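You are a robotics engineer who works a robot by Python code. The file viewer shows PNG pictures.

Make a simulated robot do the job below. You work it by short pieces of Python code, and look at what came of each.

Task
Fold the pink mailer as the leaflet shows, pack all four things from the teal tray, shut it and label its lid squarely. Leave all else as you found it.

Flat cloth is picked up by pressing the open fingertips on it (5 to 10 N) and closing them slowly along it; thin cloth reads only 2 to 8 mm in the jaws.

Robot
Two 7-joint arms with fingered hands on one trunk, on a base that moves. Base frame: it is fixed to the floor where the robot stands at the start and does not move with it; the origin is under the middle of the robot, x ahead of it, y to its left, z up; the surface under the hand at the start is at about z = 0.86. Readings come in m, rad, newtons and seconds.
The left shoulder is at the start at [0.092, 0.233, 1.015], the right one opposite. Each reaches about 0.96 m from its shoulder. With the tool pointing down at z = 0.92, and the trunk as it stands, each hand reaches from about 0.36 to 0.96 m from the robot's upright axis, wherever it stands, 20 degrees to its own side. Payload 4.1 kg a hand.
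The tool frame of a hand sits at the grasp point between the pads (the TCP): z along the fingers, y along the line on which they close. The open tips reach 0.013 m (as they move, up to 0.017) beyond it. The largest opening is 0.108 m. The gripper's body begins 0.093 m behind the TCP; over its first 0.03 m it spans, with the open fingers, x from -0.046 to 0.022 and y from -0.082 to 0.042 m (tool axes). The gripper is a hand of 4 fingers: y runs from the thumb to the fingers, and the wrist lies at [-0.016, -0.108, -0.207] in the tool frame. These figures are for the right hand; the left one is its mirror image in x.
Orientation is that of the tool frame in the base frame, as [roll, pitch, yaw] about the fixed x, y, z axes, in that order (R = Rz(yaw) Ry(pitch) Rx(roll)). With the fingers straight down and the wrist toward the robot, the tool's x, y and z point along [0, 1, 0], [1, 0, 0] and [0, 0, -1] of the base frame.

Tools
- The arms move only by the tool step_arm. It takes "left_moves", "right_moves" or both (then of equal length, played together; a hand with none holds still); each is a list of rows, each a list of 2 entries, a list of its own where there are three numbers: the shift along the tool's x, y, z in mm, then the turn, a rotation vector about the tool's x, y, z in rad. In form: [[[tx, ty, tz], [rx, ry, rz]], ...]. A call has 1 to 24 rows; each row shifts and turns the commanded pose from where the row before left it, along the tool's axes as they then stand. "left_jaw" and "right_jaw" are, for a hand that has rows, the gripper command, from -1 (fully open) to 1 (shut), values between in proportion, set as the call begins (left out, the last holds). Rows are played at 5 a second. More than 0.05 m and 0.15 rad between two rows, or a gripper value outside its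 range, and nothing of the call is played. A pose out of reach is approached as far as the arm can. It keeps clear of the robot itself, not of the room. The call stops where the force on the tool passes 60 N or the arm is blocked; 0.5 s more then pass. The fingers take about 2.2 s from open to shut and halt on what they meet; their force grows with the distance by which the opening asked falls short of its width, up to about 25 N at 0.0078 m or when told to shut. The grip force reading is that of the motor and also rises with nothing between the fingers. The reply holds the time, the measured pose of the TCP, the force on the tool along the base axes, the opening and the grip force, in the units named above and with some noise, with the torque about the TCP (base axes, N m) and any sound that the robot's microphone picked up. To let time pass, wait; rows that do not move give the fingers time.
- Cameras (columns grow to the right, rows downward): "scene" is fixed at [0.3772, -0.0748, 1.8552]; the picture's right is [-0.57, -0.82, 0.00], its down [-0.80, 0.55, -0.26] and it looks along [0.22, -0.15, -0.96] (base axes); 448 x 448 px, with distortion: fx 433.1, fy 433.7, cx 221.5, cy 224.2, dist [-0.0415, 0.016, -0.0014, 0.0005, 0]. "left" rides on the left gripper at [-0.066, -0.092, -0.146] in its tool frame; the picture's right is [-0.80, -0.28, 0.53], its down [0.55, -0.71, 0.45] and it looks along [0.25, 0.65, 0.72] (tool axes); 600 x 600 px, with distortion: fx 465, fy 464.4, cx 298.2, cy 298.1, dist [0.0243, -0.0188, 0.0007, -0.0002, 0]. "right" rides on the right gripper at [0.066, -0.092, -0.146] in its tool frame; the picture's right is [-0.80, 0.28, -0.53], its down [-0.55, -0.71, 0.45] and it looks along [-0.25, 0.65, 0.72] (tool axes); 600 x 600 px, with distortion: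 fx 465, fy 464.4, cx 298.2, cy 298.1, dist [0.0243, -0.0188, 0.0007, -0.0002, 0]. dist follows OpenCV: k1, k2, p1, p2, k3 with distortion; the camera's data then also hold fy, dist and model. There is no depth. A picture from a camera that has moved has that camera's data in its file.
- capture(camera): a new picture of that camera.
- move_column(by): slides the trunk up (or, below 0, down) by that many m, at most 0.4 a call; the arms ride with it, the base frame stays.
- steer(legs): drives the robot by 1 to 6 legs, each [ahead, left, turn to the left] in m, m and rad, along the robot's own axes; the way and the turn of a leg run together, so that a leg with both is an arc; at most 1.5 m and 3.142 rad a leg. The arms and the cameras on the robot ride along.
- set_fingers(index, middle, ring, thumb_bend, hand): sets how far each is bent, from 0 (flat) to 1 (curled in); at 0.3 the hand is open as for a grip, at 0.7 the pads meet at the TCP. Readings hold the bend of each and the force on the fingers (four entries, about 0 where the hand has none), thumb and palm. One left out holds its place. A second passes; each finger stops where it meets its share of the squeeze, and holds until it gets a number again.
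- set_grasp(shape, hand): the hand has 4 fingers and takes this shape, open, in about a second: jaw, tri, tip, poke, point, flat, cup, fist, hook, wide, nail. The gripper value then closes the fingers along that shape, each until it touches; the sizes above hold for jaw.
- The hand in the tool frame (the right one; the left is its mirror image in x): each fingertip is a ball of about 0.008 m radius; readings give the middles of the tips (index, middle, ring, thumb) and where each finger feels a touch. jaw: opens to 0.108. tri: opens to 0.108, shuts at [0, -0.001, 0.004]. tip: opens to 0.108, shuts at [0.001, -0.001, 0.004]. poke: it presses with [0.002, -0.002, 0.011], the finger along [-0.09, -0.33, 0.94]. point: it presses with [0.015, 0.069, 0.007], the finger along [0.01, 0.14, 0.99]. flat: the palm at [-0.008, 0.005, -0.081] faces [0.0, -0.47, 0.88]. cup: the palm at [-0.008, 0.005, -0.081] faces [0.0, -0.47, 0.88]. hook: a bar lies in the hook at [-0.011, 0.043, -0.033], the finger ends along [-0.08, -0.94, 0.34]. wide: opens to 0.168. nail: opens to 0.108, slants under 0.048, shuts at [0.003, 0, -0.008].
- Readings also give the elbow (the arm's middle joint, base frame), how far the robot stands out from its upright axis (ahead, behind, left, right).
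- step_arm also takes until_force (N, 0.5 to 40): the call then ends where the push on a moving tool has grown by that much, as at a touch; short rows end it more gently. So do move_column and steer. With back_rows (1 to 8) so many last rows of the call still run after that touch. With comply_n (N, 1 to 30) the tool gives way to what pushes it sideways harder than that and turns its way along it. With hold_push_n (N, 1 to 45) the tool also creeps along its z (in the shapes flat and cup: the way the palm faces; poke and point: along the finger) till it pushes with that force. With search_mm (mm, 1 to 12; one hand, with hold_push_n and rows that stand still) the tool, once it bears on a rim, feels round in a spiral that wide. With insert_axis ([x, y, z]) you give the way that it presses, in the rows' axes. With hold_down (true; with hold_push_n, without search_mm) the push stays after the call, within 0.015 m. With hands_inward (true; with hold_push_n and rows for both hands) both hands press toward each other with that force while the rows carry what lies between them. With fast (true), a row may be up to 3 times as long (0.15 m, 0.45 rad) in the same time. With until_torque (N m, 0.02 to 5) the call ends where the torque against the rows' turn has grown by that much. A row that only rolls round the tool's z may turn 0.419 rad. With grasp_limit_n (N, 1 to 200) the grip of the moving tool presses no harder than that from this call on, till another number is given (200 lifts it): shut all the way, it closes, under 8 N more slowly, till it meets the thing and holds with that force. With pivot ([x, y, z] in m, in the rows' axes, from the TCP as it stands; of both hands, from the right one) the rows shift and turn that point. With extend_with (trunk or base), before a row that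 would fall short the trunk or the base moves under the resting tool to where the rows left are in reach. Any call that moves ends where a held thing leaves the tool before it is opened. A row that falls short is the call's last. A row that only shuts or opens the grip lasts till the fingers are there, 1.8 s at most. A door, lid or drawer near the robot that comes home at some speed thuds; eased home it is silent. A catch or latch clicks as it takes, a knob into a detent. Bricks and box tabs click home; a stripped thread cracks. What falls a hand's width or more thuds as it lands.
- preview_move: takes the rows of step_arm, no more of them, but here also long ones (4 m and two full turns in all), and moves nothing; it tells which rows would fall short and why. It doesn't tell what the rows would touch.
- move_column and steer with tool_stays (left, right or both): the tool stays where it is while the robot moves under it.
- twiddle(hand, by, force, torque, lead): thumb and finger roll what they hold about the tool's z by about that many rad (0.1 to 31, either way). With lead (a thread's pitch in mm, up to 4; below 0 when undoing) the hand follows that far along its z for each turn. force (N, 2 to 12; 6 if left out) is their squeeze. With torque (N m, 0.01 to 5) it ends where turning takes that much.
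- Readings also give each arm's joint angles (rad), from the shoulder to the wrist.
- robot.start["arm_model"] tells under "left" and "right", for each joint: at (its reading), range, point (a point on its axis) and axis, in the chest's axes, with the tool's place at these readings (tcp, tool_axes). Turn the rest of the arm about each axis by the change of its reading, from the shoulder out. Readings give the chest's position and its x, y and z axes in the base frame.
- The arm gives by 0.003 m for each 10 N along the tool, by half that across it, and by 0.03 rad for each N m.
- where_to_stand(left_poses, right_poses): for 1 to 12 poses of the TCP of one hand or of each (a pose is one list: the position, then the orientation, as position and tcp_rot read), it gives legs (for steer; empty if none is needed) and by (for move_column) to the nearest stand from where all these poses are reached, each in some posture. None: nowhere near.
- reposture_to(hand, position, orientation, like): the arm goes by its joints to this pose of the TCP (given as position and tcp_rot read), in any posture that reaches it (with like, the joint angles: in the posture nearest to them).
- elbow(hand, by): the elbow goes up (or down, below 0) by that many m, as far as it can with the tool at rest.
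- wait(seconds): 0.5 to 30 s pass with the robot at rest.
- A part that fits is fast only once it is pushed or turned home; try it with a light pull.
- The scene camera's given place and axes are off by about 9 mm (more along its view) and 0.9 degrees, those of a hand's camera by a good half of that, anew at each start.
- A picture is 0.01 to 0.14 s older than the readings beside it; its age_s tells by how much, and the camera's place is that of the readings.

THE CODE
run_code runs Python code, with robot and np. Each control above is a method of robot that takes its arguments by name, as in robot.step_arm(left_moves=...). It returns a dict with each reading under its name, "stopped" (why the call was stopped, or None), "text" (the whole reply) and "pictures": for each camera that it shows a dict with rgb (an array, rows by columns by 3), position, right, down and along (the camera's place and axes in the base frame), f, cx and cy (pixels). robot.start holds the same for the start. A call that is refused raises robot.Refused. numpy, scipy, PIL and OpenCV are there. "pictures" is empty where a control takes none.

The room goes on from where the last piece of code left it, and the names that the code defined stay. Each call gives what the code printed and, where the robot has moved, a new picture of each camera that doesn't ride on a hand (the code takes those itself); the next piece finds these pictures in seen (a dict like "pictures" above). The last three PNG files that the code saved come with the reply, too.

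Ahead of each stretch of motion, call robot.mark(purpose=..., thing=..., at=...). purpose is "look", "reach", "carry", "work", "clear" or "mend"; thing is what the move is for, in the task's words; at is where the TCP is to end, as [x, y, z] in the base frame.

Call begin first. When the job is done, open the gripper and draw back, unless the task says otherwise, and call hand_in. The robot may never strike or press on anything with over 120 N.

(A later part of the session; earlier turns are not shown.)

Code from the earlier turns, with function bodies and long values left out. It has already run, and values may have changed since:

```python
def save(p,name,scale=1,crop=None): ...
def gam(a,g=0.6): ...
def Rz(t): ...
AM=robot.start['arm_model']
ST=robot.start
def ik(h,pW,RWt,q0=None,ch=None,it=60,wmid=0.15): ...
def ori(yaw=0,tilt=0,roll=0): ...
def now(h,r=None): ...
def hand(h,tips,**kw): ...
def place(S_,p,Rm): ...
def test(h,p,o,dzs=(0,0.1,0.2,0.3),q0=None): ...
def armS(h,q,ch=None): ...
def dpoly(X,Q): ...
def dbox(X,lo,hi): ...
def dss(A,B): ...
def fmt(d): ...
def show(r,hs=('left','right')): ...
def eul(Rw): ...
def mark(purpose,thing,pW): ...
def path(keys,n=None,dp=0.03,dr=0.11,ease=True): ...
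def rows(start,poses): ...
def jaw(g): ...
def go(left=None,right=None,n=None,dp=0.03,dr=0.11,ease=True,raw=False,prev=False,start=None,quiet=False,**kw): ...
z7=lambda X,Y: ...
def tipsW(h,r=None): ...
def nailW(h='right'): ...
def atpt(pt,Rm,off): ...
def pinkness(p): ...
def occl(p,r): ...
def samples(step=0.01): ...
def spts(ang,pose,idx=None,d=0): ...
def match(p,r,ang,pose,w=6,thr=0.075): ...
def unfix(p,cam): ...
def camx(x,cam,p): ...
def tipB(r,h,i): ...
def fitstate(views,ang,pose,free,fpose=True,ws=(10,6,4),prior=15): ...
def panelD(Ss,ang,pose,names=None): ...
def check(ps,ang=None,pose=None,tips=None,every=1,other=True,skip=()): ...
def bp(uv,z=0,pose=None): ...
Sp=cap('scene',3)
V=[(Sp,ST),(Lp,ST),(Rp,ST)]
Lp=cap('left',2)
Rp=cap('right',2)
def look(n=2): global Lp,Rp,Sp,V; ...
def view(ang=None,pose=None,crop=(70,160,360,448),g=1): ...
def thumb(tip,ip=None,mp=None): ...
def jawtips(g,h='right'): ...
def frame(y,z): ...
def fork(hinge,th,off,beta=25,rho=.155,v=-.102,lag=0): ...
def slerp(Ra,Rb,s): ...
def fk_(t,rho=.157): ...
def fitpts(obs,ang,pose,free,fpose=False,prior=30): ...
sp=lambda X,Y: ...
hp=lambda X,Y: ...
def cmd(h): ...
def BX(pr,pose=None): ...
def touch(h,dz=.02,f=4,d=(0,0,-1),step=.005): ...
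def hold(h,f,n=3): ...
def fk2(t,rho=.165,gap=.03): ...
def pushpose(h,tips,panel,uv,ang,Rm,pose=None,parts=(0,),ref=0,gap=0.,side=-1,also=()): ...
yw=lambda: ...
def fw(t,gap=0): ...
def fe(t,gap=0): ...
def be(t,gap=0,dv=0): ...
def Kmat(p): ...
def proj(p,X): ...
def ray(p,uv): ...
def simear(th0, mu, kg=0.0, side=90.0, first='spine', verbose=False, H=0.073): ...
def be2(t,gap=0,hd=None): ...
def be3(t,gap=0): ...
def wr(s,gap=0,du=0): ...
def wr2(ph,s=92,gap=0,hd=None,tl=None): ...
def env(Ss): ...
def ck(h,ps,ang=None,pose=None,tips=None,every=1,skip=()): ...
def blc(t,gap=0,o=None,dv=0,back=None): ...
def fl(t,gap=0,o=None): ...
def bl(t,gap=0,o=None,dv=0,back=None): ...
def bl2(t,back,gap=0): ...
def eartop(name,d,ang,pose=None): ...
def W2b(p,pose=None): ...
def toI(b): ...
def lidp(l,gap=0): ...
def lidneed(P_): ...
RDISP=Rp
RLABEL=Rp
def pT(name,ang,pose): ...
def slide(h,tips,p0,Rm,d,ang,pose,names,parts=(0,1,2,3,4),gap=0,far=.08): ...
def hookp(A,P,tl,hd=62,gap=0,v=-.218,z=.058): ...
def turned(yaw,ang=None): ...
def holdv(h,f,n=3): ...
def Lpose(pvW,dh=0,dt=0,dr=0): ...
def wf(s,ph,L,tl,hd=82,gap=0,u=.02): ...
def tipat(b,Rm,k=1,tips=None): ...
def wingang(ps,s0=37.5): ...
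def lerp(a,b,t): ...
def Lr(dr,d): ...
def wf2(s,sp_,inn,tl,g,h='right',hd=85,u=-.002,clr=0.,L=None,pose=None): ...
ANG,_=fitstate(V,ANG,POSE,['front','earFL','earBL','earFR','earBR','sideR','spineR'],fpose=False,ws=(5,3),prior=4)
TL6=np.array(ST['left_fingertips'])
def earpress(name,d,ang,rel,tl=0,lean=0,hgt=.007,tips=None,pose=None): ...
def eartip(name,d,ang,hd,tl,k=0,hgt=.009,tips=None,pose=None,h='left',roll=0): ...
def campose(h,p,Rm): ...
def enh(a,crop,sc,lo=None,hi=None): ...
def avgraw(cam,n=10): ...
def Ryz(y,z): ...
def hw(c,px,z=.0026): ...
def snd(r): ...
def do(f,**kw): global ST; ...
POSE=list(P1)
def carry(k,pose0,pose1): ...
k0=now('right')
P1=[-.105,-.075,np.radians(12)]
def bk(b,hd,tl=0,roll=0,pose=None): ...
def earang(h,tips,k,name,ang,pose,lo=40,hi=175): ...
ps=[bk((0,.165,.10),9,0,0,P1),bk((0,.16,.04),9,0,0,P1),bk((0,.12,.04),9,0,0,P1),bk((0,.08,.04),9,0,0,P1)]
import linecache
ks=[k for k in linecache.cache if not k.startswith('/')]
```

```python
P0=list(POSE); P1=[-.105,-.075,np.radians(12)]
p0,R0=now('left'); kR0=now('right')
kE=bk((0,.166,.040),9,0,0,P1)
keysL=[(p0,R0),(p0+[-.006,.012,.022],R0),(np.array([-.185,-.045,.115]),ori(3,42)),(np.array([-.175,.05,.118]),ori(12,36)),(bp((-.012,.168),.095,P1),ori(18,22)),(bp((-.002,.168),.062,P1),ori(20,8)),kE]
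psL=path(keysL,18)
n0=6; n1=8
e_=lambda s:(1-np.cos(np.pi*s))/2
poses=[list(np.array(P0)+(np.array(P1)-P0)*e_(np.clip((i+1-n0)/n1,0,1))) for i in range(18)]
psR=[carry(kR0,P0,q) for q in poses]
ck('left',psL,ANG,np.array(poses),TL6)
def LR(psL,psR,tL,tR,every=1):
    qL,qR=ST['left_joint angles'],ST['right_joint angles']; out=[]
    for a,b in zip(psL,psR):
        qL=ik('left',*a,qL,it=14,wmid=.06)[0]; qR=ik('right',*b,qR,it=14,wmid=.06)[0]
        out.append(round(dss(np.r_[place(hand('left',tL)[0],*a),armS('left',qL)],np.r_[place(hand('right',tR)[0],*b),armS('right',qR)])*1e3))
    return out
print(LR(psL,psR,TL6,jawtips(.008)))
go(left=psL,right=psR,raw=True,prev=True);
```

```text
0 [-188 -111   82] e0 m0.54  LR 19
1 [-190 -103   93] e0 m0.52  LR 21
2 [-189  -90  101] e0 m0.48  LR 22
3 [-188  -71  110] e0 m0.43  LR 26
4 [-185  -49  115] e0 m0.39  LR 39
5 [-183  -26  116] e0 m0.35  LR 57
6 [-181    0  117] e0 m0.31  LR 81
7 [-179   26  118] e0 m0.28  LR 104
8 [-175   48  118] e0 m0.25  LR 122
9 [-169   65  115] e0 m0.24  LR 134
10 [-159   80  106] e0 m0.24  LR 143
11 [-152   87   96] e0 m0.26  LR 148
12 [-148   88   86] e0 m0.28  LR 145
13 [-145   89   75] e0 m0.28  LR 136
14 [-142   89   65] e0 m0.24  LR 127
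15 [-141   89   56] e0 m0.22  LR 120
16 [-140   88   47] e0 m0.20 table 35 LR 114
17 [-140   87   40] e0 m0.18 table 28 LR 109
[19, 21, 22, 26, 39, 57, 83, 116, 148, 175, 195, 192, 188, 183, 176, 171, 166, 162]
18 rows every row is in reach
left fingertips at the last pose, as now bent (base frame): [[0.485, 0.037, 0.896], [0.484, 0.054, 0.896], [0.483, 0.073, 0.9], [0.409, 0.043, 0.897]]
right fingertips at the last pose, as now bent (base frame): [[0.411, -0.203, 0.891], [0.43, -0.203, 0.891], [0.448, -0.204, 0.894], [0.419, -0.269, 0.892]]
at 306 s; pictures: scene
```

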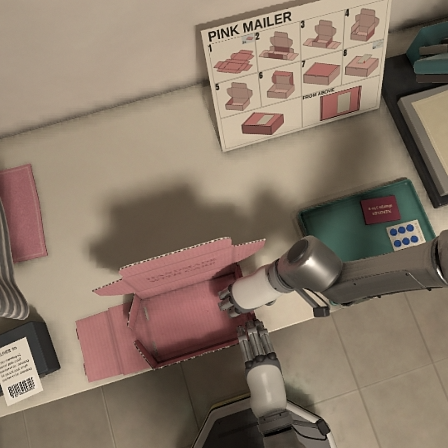

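```python
mark('reach','pink mailer (left ears)',kE[0])
r=go(left=psL[:6],right=psR[:6],raw=True,right_jaw=1,grasp_limit_n=15); print(r['right_fingertips'],r.get('right_touch'))
if r['stopped'] is None:
    mark('work','pink mailer (slide it so the left wing overhangs)',psR[-1][0])
    r=go(left=psL[6:14],right=psR[6:14],raw=True,start={'left':psL[5],'right':psR[5]})
look(2)
A1,Pf=fitstate(V,ANG,P1,['back','lid','front','earFL','earBL'],ws=(8,5,3),prior=6); view(A1,Pf)
```

```text
t 307.6 stopped: None
left W [-184.3  -26.7  114.6] y [0.753 0.062 0.655] z [ 0.653  0.051 -0.756] F [ 0.  -0.1  0.6] gap 0.0598 ff [0.0, 0.1, 0.0, 0.0, 0.1, 0.0] q [ 0.25  0.27 -1.22  2.17 -1.   -1.59  1.17]
right W [-107.3 -127.6   35. ] y [-0.031  1.     0.006] z [-0.003  0.005 -1.   ] F [-0.4 -0.  -0.4] gap 0.0143 ff [0.3, 0.0, 0.6, 0.0, 0.4, 0.0] q [ 1.72  0.78 -2.4   1.88  0.55  0.2   0.77]
  > left joints allow a turn about the tool's z of: [5.236, -0.873]
  > right joints allow a turn about the tool's z of: [2.094, -3.316]
[[0.0086, 0.0091, 0.004], [-0.0102, 0.0138, 0.0044], [-0.0271, 0.0074, 0.0016], [-0.0001, -0.0179, 0.0039]] [None, None, [-0.0271, 0.0007, 0.0015], [-0.0021, -0.0093, 0.0023]]
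t 309.7 stopped: None
left W [-147.3   88.5   74.5] y [0.918 0.323 0.229] z [ 0.215  0.079 -0.974] F [ 0.4 -0.7  0.2] gap 0.0597 ff [0.0, 0.0, 0.1, 0.0, 0.0, 0.1] q [ 0.22  0.22 -0.77  2.24 -0.52 -1.83  0.96]
right W [ -88.7 -187.4   36.2] y [-0.242  0.97   0.01 ] z [-0.005  0.009 -1.   ] F [ 0.1 -0.1 -0.8] gap 0.0055 ff [8.8, 2.8, 2.3, 0.0, 13.8, 0.1] q [ 1.74  0.79 -2.52  1.69  0.3   0.54  0.8 ]
  > left joints allow a turn about the tool's z of: [5.934, -0.698]
  > right joints allow a turn about the tool's z of: [3.142, -6.283]
n [161, 31, 57] pose [-104.4  -79.5] 9.15 {'back': '83.7±0.6', 'lid': '3.0±0.8', 'front': '91.8±0.3', 'earFL': '64.6±0.5', 'earBL': '63.5±1.1'}
at 310 s; pictures: scene, l.png, r.png, s.png
```

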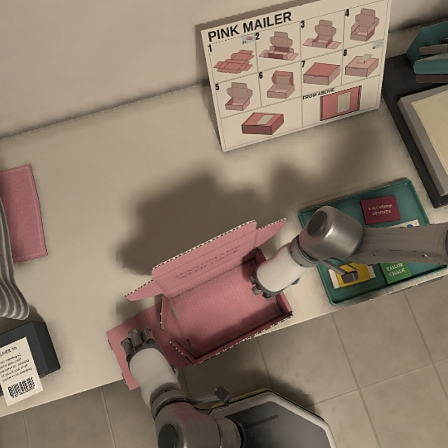

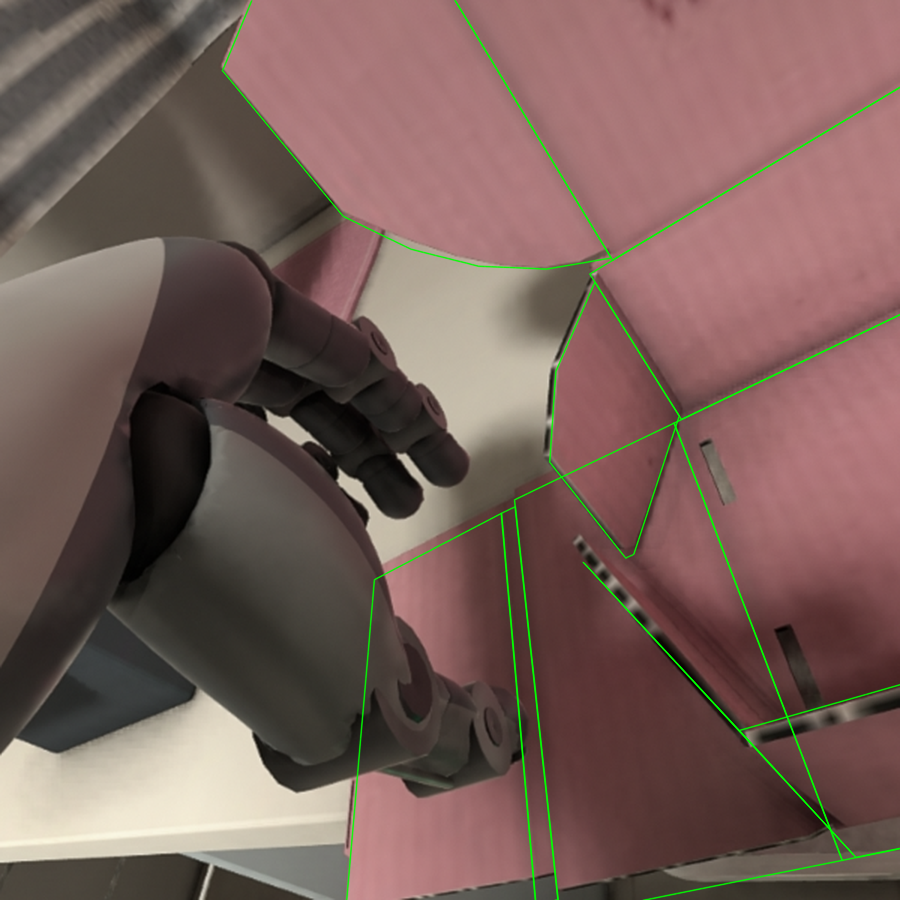

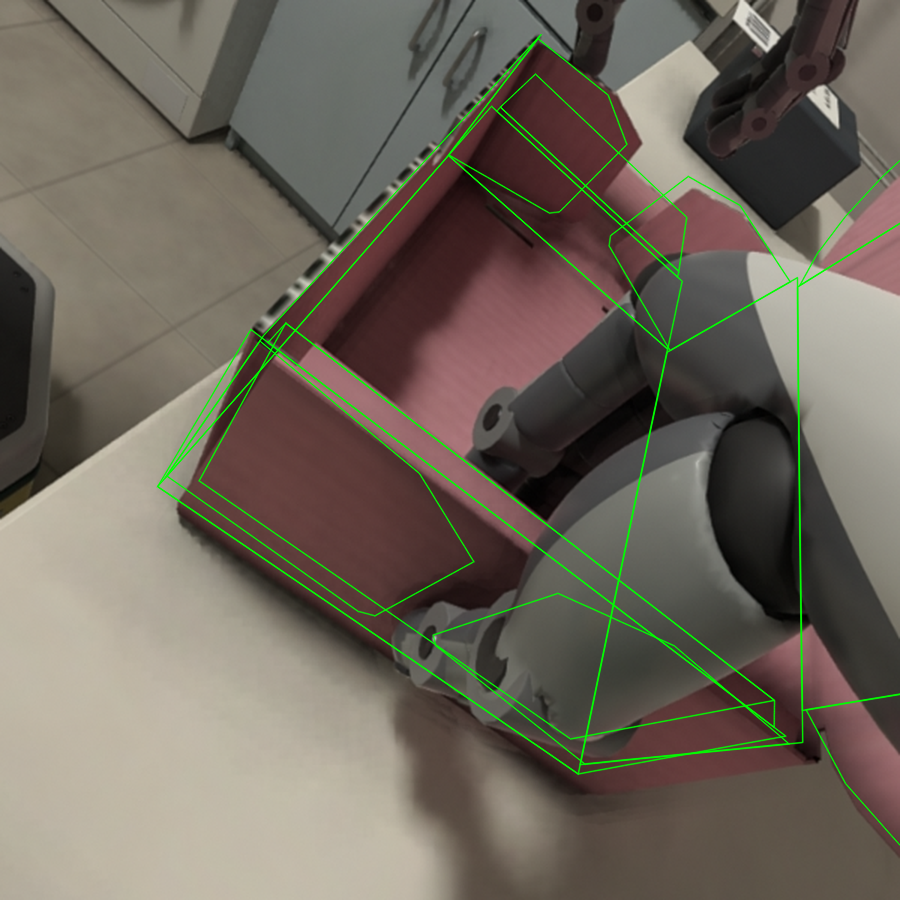

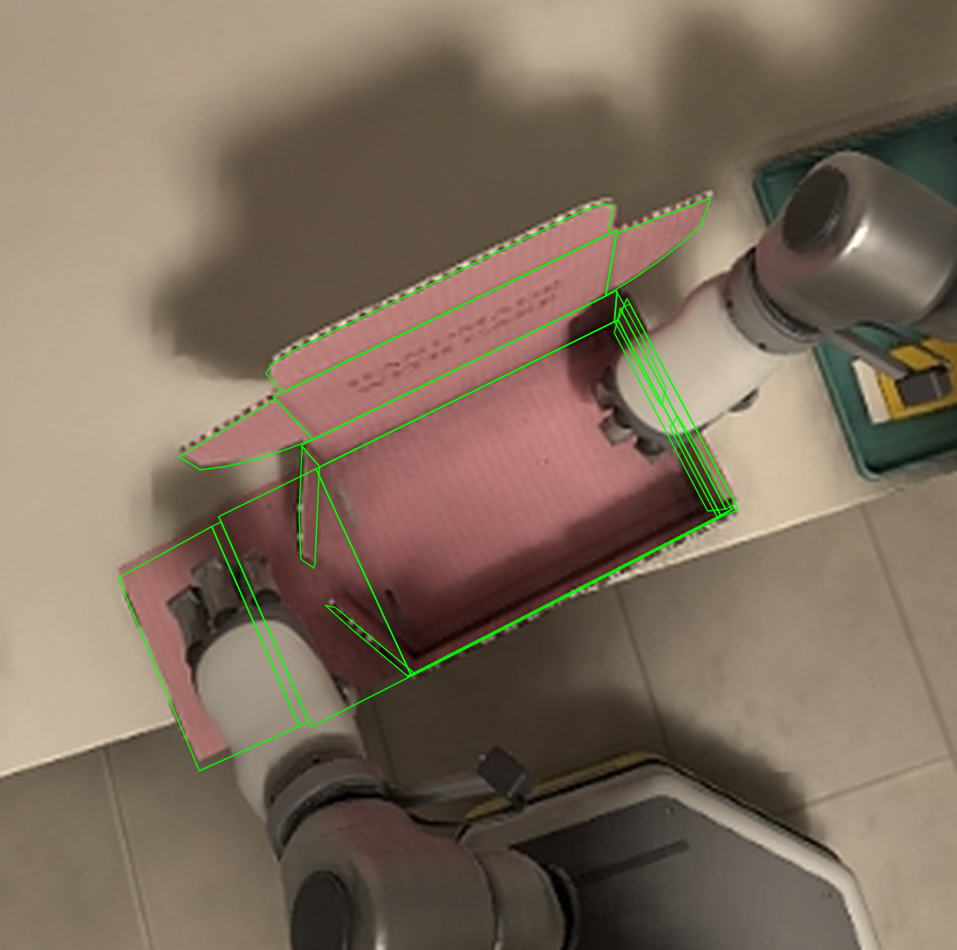

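```python
obs=[(Sp,'innerL',(.0686,.2675),sp(119,568)),(Sp,'innerL',(-.0686,.2675),sp(198,763)),(Sp,'front',(-.1465,.114),sp(410,680)),(Sp,'dustL',(.2629,.169),sp(181,456)),(Sp,'dustR',(.2629,-.169),sp(711,195)),
(Rp,'base',(-.076,-.117),hp(180,510)),(Rp,'base',(.076,-.117),hp(582,791)),(Rp,'front',(-.1465,-.114),hp(254,333)),(Rp,'earFL',(-.1297,.183),hp(642,143)),(Rp,'earBL',(.1297,.183),hp(693,188)),(Rp,'front',(-.1465,.114),hp(538,38)),
(Lp,'earFL',(-.1297,.183),hp(578,540)),(Lp,'base',(.076,.114),hp(680,418)),(Lp,'earBL',(.1297,.183),hp(547,455)),(Lp,'back',(.1445,.114),hp(593,274)),(Lp,'front',(-.1465,.114),hp(752,741)),(Lp,'dustL',(.2629,.169),hp(222,67))]
A1,Pf=fitpts(obs,dict(ANG),Pf,['back','lid','front','earFL','earBL'],fpose=True)
A1,Pf=fitstate(V,A1,Pf,['back','lid','front','earFL','earBL'],ws=(4,3),prior=3); view(A1,Pf)
print((np.array([W2b(t,Pf) for t in tipsW('right')])*1e3).round(1))
```

```text
res [-1.3  0.4 -0.3 -0.9  0.2 -1.  -0.3 -0.  -0.1  0.3 -0.7 -1.   2.7 -0.6 -0.1  0.6 -1.  -1.6 -0.1 -0.6 -0.5 -1.4  0.7  0.1 -0.2 -2.3 -0.  -0.   0.4
 -0.1  0.  -0.2  0.2  0. ] pose [-97.5 -79.6] 9.35 {'back': np.float64(85.6), 'lid': np.float64(3.1), 'front': np.float64(84.9), 'earFL': np.float64(66.7), 'earBL': np.float64(61.3)}
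n [125, 47, 70] pose [-97.8 -80.8] 9.23 {'back': '87.3±0.5', 'lid': '-0.2±0.7', 'front': '86.6±0.3', 'earFL': '65.2±0.6', 'earBL': '59.6±1.1'}
[[ -17.6 -101.5   32.5]
 [   1.2 -100.1   33.3]
 [  19.  -100.5   36.4]
 [  -7.8 -120.7   33.1]]
at 310 s; pictures: l.png, r.png, s.png
```

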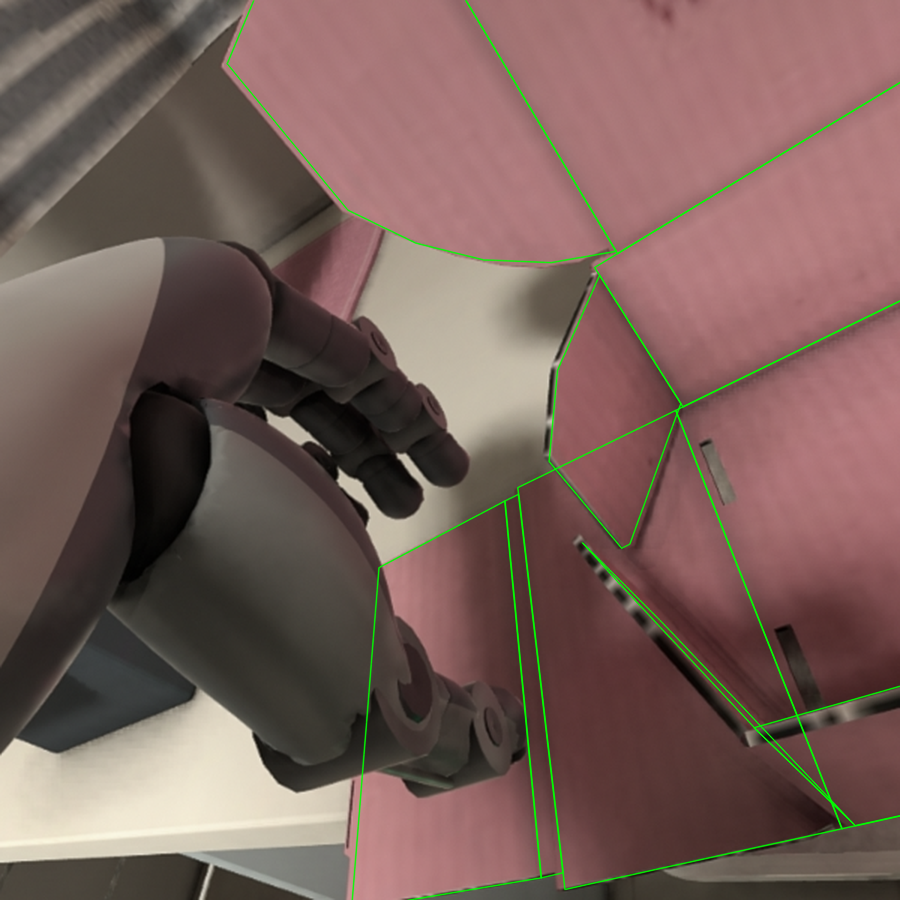

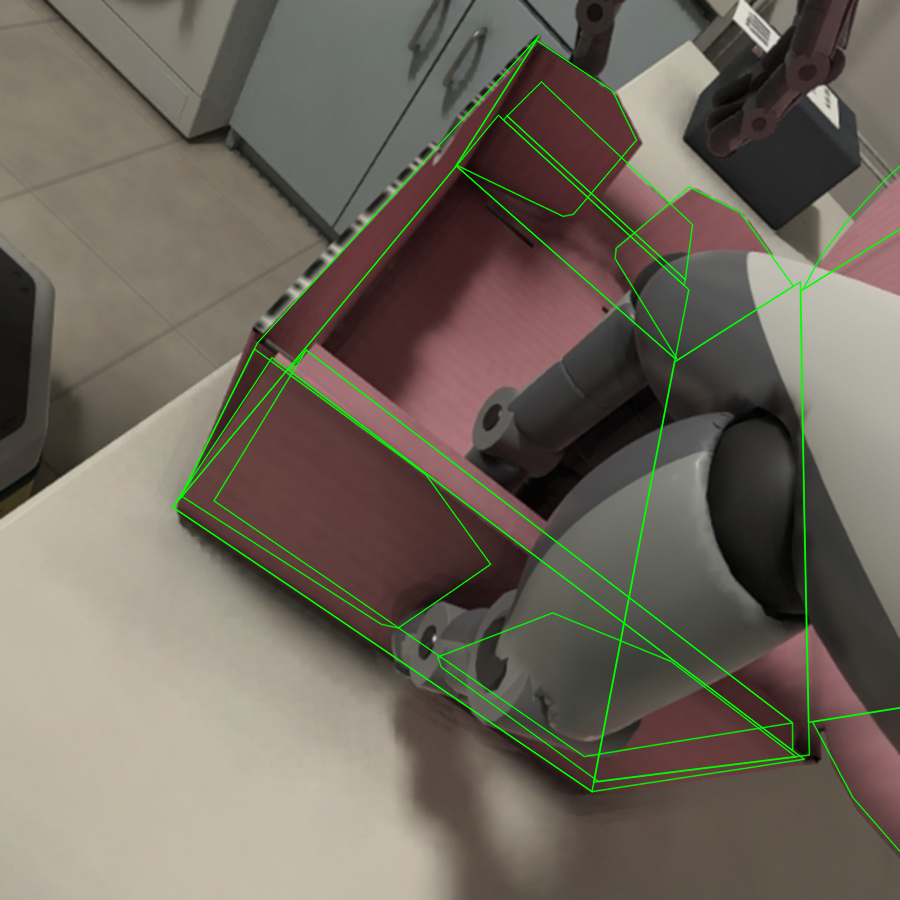

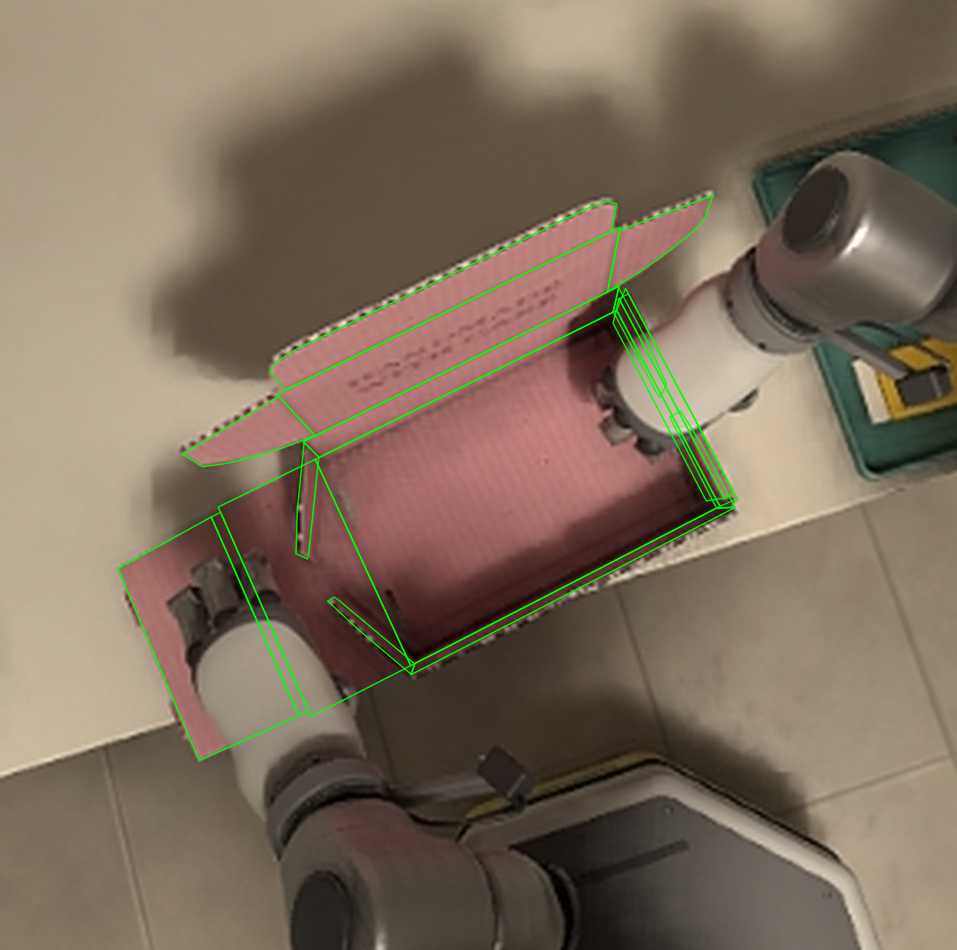

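```python
ANG.update(back=86.3,lid=1.5,front=85.3,earFL=66,earBL=61); P0=[-.0976,-.0798,np.radians(9.3)]; P1=[-.1096,-.0798,np.radians(9.3)]
kR0=now('right'); kL0=now('left')
vs=(.160,.150,.133,.114,.098,.087,.082)
dn=path([kL0,bk((0,.166,.05),9,3,0,P1),bk((0,.162,.04),9,0,0,P1)],4,ease=False)
sw=[bk((-.001,v,.04),9,0,0,P1) for v in vs[1:]]
psL=dn+sw
poses=[list(np.array(P0)+(np.array(P1)-P0)*e_(np.clip((i+1)/4,0,1))) for i in range(len(psL))]
psR=[carry(kR0,P0,q) for q in poses]
print([(earang('left',TL6,k,'earFL',ANG,P1),earang('left',TL6,k,'earBL',ANG,P1)) for k in psL[3:]])
ck('left',psL,ANG,np.array(poses),TL6,skip=('earFL','earBL'),every=3)
mark('work','pink mailer (turn both left ears in)',sw[-1][0])
r=go(left=psL,right=psR,raw=True)
look(2); A1,Pf=fitstate(V,dict(ANG,earFL=144,earBL=150),P1,['back','lid','front','earFL','earBL'],ws=(8,5,3),prior=6); view(A1,Pf)
```

```text
[(np.float64(54.0), np.float64(51.0)), (np.float64(65.0), np.float64(62.0)), (np.float64(85.0), np.float64(82.0)), (np.float64(112.0), np.float64(115.0)), (np.float64(131.0), np.float64(138.0)), (np.float64(141.0), np.float64(148.0)), (np.float64(144.0), np.float64(151.0))]
0 [-142   88   68] e0 m0.17  LR 177
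3 [-136   80   40] e0 m0.14 table 28 LR 157
6 [-129   33   40] e0 m0.14 table 28 LR 119
9 [-124    1   40] e0 m0.15 table 28 LR 97
t 312.9 stopped: None
left W [-120.9   -0.7   40.8] y [ 0.949  0.314 -0.003] z [-0.001 -0.005 -1.   ] F [-0.4  1.4 -0.6] gap 0.0595 ff [0.8, 0.1, 0.0, 0.1, 0.8, 0.1] q [ 0.35  0.02 -0.73  1.99 -0.36 -1.91  0.99]
right W [ -99.4 -187.6   35. ] y [-0.24   0.971  0.01 ] z [-0.005  0.009 -1.   ] F [-0.3 -0.5  0.1] gap 0.0047 ff [8.5, 1.9, 2.5, 0.1, 14.1, 0.0] q [ 1.7   0.84 -2.45  1.7   0.17  0.52  0.9 ]
  > left joints allow a turn about the tool's z of: [5.061, -0.175]
  > right joints allow a turn about the tool's z of: [2.443, -3.316]
n [133, 17, 70] pose [-110.9  -81.8] 9.02 {'back': '85.4±0.4', 'lid': '1.8±0.6', 'front': '89.5±0.3', 'earFL': '152.3±1.0', 'earBL': '150.2±1.1'}
at 313 s; pictures: scene, l.png, r.png, s.png
```

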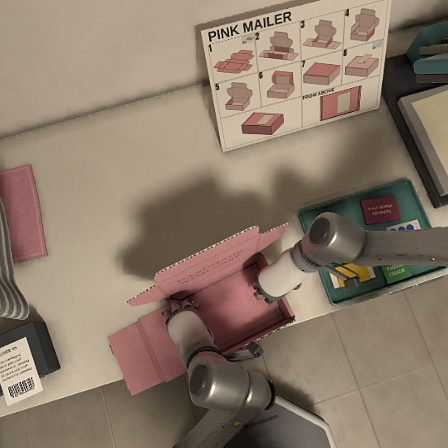

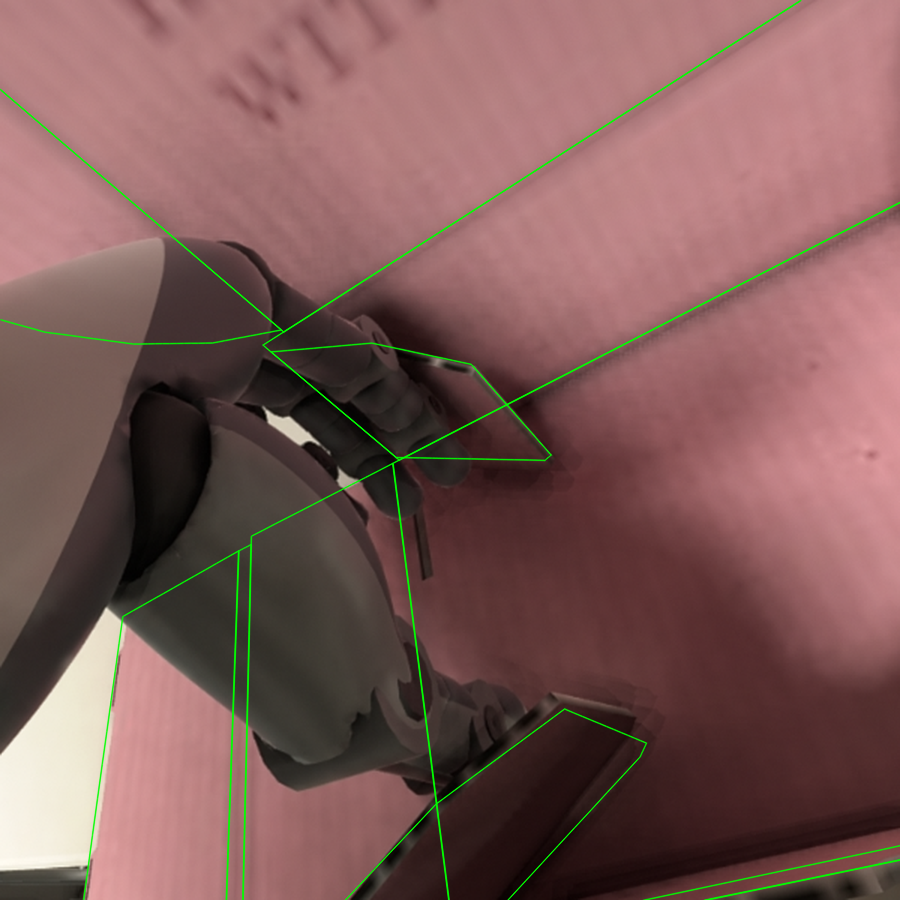

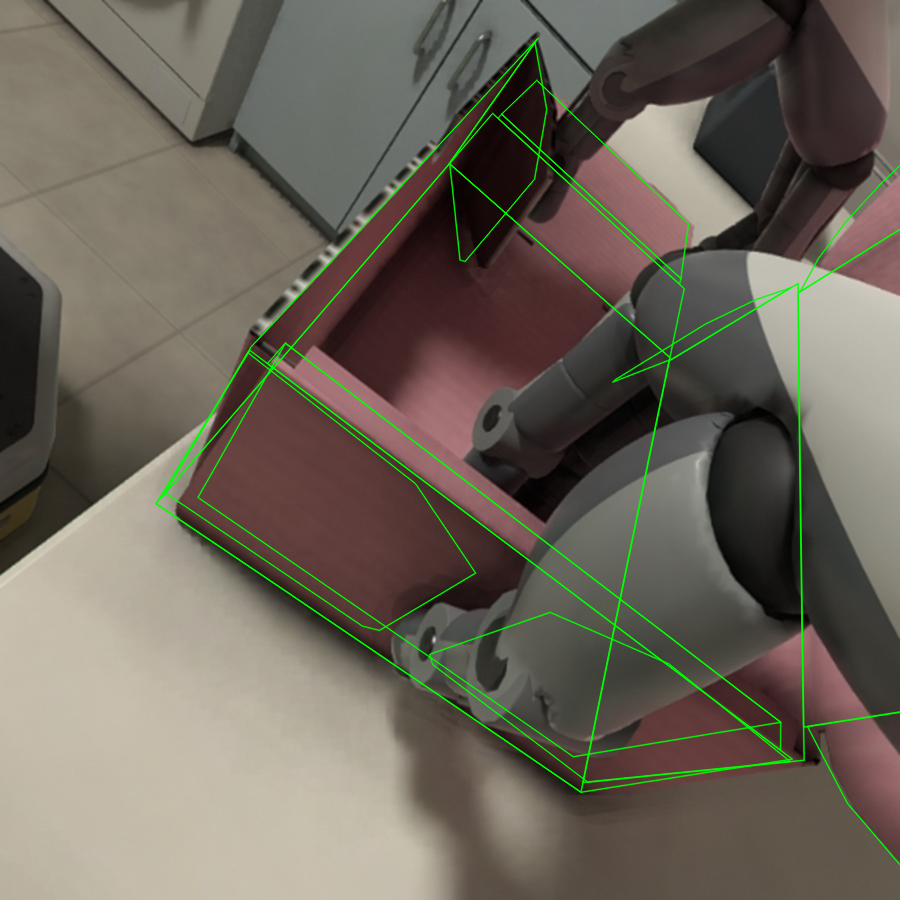

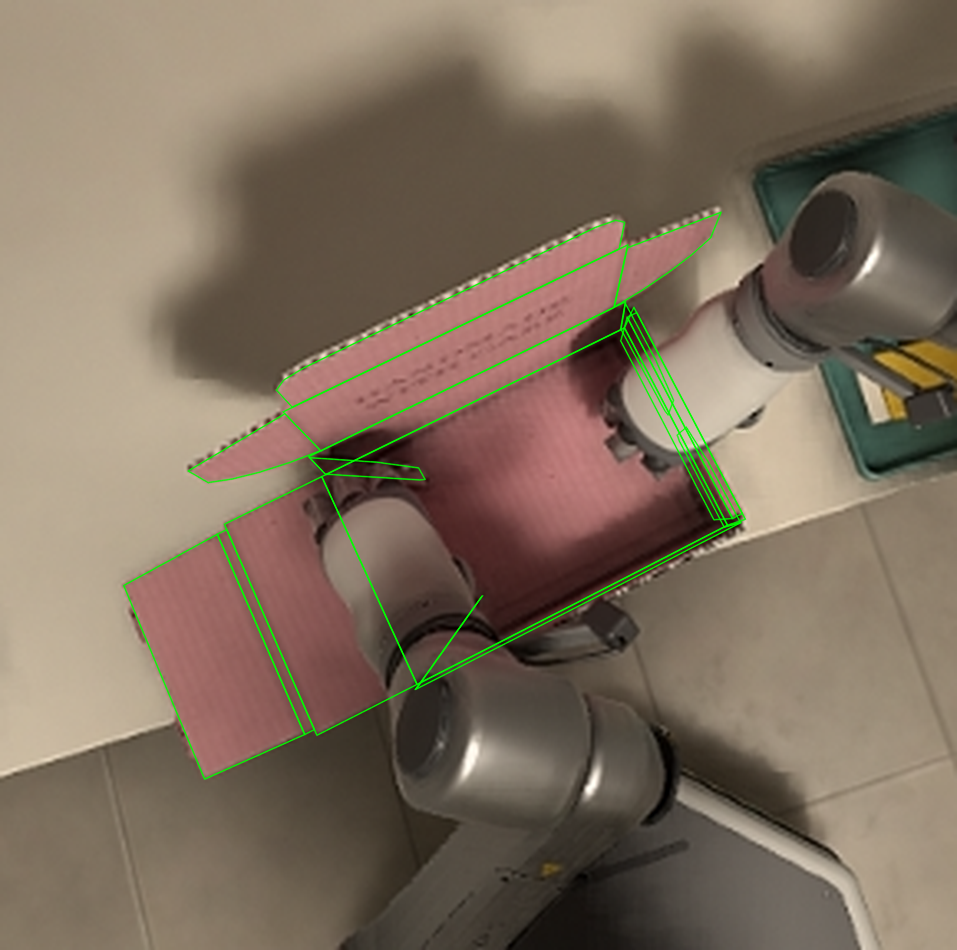

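```python
POSE=[-.1085,-.0805,np.radians(9.2)]; yb=9.2
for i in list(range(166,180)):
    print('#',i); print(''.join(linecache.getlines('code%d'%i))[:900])
```

```text
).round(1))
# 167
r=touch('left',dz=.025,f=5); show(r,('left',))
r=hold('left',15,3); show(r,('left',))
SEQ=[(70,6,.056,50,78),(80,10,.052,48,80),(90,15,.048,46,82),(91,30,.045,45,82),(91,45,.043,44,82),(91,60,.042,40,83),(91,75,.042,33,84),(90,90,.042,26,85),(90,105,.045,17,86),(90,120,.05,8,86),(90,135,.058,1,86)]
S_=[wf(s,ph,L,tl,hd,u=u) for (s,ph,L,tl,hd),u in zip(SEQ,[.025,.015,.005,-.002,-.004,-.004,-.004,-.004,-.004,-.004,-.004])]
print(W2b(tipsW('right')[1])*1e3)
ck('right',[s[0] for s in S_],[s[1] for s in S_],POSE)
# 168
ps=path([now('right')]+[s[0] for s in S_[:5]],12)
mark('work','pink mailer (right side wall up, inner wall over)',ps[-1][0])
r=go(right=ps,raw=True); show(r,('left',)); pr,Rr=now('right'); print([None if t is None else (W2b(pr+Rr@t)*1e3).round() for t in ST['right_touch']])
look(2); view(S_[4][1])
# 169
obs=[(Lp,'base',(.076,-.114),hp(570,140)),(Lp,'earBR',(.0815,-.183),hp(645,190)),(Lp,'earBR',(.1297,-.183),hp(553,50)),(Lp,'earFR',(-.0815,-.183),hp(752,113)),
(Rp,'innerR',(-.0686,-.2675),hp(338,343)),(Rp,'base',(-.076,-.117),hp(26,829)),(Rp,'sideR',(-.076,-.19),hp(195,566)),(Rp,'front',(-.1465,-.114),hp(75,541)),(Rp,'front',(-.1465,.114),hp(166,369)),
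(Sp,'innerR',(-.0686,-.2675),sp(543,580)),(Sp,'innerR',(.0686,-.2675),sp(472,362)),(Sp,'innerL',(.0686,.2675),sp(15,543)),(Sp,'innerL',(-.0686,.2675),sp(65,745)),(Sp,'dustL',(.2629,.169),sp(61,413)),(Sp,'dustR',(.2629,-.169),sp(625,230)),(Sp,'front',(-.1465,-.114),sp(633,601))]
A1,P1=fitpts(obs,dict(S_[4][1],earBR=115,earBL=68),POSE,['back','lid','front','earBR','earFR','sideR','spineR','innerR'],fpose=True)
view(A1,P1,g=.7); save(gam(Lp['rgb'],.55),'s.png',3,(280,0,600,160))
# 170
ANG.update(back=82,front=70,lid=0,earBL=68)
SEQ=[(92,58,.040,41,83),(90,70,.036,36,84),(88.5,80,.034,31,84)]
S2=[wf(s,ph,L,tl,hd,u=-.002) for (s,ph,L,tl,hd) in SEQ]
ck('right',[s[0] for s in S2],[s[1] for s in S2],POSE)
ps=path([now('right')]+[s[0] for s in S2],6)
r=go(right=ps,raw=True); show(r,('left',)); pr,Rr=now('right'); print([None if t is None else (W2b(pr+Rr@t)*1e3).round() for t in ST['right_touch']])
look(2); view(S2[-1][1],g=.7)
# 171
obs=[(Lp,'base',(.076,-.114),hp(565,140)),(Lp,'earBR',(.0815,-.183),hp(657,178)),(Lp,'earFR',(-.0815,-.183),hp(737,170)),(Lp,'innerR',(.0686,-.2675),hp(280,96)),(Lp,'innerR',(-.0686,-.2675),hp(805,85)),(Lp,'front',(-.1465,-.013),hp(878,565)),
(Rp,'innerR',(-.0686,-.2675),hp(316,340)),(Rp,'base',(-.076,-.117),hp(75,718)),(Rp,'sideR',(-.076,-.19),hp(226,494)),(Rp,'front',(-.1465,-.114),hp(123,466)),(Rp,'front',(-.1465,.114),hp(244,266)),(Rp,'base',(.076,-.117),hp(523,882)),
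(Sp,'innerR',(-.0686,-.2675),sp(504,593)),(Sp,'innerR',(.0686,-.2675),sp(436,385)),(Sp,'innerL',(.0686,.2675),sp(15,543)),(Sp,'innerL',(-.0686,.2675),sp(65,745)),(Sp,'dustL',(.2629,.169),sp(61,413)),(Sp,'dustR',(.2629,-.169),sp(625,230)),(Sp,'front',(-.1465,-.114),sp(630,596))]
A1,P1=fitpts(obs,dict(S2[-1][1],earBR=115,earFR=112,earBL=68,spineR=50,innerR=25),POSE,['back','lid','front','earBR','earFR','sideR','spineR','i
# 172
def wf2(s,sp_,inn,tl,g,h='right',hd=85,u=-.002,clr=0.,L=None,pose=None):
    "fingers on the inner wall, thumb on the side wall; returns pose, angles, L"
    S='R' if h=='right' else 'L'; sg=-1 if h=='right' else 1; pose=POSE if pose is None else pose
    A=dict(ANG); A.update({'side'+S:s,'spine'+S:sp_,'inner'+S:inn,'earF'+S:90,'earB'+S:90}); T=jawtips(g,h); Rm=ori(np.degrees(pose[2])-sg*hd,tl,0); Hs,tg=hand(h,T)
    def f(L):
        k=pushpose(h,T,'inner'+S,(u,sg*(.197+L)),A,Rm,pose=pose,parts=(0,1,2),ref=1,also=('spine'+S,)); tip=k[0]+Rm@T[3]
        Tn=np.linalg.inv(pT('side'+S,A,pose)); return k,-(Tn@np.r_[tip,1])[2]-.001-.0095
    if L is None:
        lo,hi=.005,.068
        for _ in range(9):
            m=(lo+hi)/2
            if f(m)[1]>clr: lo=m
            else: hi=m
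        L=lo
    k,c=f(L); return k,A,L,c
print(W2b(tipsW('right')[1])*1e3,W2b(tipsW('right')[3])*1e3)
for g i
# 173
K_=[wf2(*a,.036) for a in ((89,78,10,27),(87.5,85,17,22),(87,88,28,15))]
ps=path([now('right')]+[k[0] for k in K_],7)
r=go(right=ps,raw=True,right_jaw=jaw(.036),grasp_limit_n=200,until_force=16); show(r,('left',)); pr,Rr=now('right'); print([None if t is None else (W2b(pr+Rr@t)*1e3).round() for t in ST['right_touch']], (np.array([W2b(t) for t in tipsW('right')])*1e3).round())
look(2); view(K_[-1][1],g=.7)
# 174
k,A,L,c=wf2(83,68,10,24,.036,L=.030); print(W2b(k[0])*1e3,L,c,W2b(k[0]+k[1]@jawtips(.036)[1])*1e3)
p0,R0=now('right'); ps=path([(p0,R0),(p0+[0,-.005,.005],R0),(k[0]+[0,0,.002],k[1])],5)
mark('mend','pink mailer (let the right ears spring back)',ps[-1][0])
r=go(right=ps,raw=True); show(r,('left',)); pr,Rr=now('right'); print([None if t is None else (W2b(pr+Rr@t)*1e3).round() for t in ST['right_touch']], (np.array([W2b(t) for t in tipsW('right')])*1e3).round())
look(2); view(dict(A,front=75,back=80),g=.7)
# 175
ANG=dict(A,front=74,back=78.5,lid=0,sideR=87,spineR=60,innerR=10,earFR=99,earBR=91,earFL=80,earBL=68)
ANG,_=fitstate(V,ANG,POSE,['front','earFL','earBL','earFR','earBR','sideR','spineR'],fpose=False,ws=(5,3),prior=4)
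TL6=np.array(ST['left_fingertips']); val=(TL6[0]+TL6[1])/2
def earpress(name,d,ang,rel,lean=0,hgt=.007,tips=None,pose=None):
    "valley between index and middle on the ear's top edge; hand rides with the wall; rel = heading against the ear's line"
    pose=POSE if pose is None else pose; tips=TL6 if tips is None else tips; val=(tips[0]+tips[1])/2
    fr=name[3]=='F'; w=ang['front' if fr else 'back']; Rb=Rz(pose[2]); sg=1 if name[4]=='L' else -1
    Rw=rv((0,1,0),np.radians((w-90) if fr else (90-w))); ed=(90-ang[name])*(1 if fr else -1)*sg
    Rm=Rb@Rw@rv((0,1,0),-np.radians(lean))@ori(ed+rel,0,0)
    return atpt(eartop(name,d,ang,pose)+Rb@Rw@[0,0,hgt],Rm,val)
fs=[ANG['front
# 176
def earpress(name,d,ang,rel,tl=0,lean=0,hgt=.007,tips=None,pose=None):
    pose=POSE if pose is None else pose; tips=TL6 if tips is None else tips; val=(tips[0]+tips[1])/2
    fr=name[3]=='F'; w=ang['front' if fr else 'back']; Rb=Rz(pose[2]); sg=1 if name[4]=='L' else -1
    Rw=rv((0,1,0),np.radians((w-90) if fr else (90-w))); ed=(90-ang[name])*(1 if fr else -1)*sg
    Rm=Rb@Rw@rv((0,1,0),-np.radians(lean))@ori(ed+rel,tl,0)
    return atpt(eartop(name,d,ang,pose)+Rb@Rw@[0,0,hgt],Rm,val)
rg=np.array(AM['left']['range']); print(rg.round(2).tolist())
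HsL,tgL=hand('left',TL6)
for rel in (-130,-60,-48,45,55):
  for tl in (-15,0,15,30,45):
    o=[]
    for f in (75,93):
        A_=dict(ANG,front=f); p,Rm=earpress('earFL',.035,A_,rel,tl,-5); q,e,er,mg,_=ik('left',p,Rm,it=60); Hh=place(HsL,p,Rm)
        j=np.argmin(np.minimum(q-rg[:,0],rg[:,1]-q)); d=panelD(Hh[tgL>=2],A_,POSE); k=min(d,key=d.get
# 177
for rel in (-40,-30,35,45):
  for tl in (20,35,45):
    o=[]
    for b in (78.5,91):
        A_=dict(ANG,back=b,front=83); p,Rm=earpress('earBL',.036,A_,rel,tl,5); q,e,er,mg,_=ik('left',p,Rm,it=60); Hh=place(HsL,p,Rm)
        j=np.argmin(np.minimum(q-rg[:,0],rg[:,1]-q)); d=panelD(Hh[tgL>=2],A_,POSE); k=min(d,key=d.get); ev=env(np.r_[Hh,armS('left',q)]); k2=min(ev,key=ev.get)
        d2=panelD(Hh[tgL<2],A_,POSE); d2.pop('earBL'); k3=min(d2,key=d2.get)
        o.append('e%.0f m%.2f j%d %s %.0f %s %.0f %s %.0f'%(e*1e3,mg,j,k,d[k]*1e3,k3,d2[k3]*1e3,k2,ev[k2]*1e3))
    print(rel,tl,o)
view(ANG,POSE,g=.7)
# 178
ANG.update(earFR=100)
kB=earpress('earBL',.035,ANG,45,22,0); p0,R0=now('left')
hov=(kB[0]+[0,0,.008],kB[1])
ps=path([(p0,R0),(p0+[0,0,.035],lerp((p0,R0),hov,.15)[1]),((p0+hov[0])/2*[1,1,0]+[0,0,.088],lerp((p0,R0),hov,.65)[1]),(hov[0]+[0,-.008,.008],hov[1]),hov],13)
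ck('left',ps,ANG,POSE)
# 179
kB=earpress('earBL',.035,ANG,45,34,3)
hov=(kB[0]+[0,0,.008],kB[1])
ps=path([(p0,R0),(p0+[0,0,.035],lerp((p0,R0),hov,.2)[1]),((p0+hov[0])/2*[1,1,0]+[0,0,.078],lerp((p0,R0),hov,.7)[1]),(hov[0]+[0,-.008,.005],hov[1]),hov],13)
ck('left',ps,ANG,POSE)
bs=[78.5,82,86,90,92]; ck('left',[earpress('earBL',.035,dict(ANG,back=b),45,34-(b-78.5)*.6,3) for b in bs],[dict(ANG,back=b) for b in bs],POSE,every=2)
at 313 s; pictures: none, as the robot has not moved
```

```python
ANG.update(earFL=85,earBL=85,front=86,back=86,lid=1.5,sideL=0)
GL=.035; TG=jawtips(GL,'left')
def wl(s,ph,L,tl,hd,u,gap=0,tips=None):
    p1=min(ph,90) if ph>50 else ph/2
    A=dict(ANG,sideL=s,spineL=p1,innerL=ph-p1)
    if s>80: A.update(earFL=90,earBL=90)
    return pushpose('left',TG if tips is None else tips,'innerL',(u,.197+L),A,ori(yb-hd,tl,0),gap=gap,parts=(0,1,2),ref=1),A
SQ=[(0,0,.050,72,55,-.062),(8,0,.051,71,56,-.060),(22,0,.053,66,62,-.048),(42,2,.055,58,72,-.025),(62,5,.056,52,79,-.008),(80,10,.052,48,82,-.002),(90,16,.048,46,83,0),(91,30,.045,45,84,0),(91,45,.043,44,85,0)]
W_=[wl(*a) for a in SQ]; W0=wl(*SQ[0],gap=.007)[0]
print((np.array([W2b(W0[0]+W0[1]@t) for t in TG])*1e3).round(), (np.array([(W0[0]+W0[1]@t) for t in TG])*1e3).round())
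ck('left',[W0]+[w[0] for w in W_],[ANG]+[w[1] for w in W_],POSE,TG)
```

```text
[[-78. 236. -47.]
 [-62. 247. -47.]
 [-49. 260. -46.]
 [-78. 256. -96.]] [[-223.  140.  -47.]
 [-209.  153.  -47.]
 [-199.  169.  -46.]
 [-227.  160.  -96.]]
0 [-225  155  -71] e0 m0.67 table 11 [mid:innerL 8] LR 318
1 [-225  155  -61] e0 m0.68 table 11 [mid:innerL 2] [rng:innerL 8] LR 315
2 [-224  161  -40] e0 m0.72 table 9 [mid:innerL 2] [rng:innerL 11] LR 313
3 [-213  166    1] e0 m0.86 table 17 [idx:innerL 2] [mid:innerL 2] [rng:innerL 11] LR 304
4 [-187  157   56] e0 m0.80 table 26 [idx:innerL 2] [mid:innerL 3] LR 282
5 [-163  121  100] e0 m0.73 disp 20 [idx:innerL 2] [mid:innerL 2] [rng:innerL 10] LR 243
6 [-149   76  117] e0 m0.70 disp -7 [idx:innerL 2] [mid:innerL 4] [rng:innerL 10] LR 199
7 [-142   49  116] e0 m0.71 disp 2 [idx:innerL 2] [mid:innerL 4] [rng:innerL 10] LR 171
8 [-140   36  111] e0 m0.72 disp 7 [idx:innerL 2] [mid:innerL 3] [rng:innerL 9] LR 157
9 [-138   26  104] e0 m0.74 disp 9 [idx:innerL 2] [mid:innerL 3] [rng:innerL 8] [thb:spineL 5] [thb:innerL 6] LR 145
at 313 s; pictures: none, as the robot has not moved
```

```python
SQ=[(0,0,.052,76,55,-.061),(8,0,.052,74,55,-.060),(22,0,.053,66,58,-.048),(42,2,.055,55,63,-.025),(62,5,.056,47,68,-.006),(80,10,.052,44,72,.004),(90,16,.048,43,75,.006),(91,30,.045,42,78,.005),(91,45,.043,41,80,.004)]
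W_=[wl(*a) for a in SQ]; W0=wl(*SQ[0],gap=.007)[0]
print((np.array([W2b(W0[0]+W0[1]@t) for t in TG])*1e3).round(), (np.array([(W0[0]+W0[1]@t) for t in TG])*1e3).round())
ck('left',[W0]+[w[0] for w in W_],[ANG]+[w[1] for w in W_],POSE,TG)
k=W_[5][0]; q=ik('left',*k)[0]; A_=np.r_[place(hand('left',TG)[0],*k),armS('left',q)]; d=dbox(A_[:,:3],(-.165,.32,0),(.02,.48,.09))-A_[:,3]; print(d.argmin(),len(hand('left',TG)[0]),A_[d.argmin()].round(3))
save(gam(RDISP['rgb'],.8),'l.png',1.5); save(gam(RLABEL['rgb'],.8),'r.png',1.5)
```

```text
[[-77. 238. -44.]
 [-61. 249. -44.]
 [-48. 263. -43.]
 [-76. 255. -93.]] [[-222.  142.  -44.]
 [-209.  156.  -44.]
 [-198.  171.  -43.]
 [-224.  159.  -93.]]
0 [-223  156  -68] e0 m0.63 table 10 [mid:innerL 9] LR 319
1 [-223  156  -60] e0 m0.64 table 10 [mid:innerL 2] [rng:innerL 9] LR 316
2 [-223  160  -38] e0 m0.67 table 10 [mid:innerL 2] [rng:innerL 10] LR 313
3 [-213  165    0] e0 m0.79 table 16 [idx:innerL 2] [mid:innerL 2] LR 303
4 [-190  157   55] e0 m0.69 table 28 [idx:innerL 2] [mid:innerL 4] LR 281
5 [-165  125  100] e0 m0.59  [idx:innerL 2] [mid:innerL 6] LR 245
6 [-146   78  118] e0 m0.58 disp 23 [idx:innerL 2] [mid:innerL 6] LR 198
7 [-139   51  118] e0 m0.61 disp 21 [idx:innerL 2] [mid:innerL 6] LR 170
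8 [-137   37  113] e0 m0.65 disp 22 [idx:innerL 2] [mid:innerL 5] [rng:innerL 12] LR 156
9 [-136   27  106] e0 m0.68 disp 20 [idx:innerL 2] [mid:innerL 4] [rng:innerL 10] [thb:spineL 8] [thb:innerL 8] LR 144
112 84 [-0.221  0.259  0.187  0.048]
at 313 s; pictures: l.png, r.png
```

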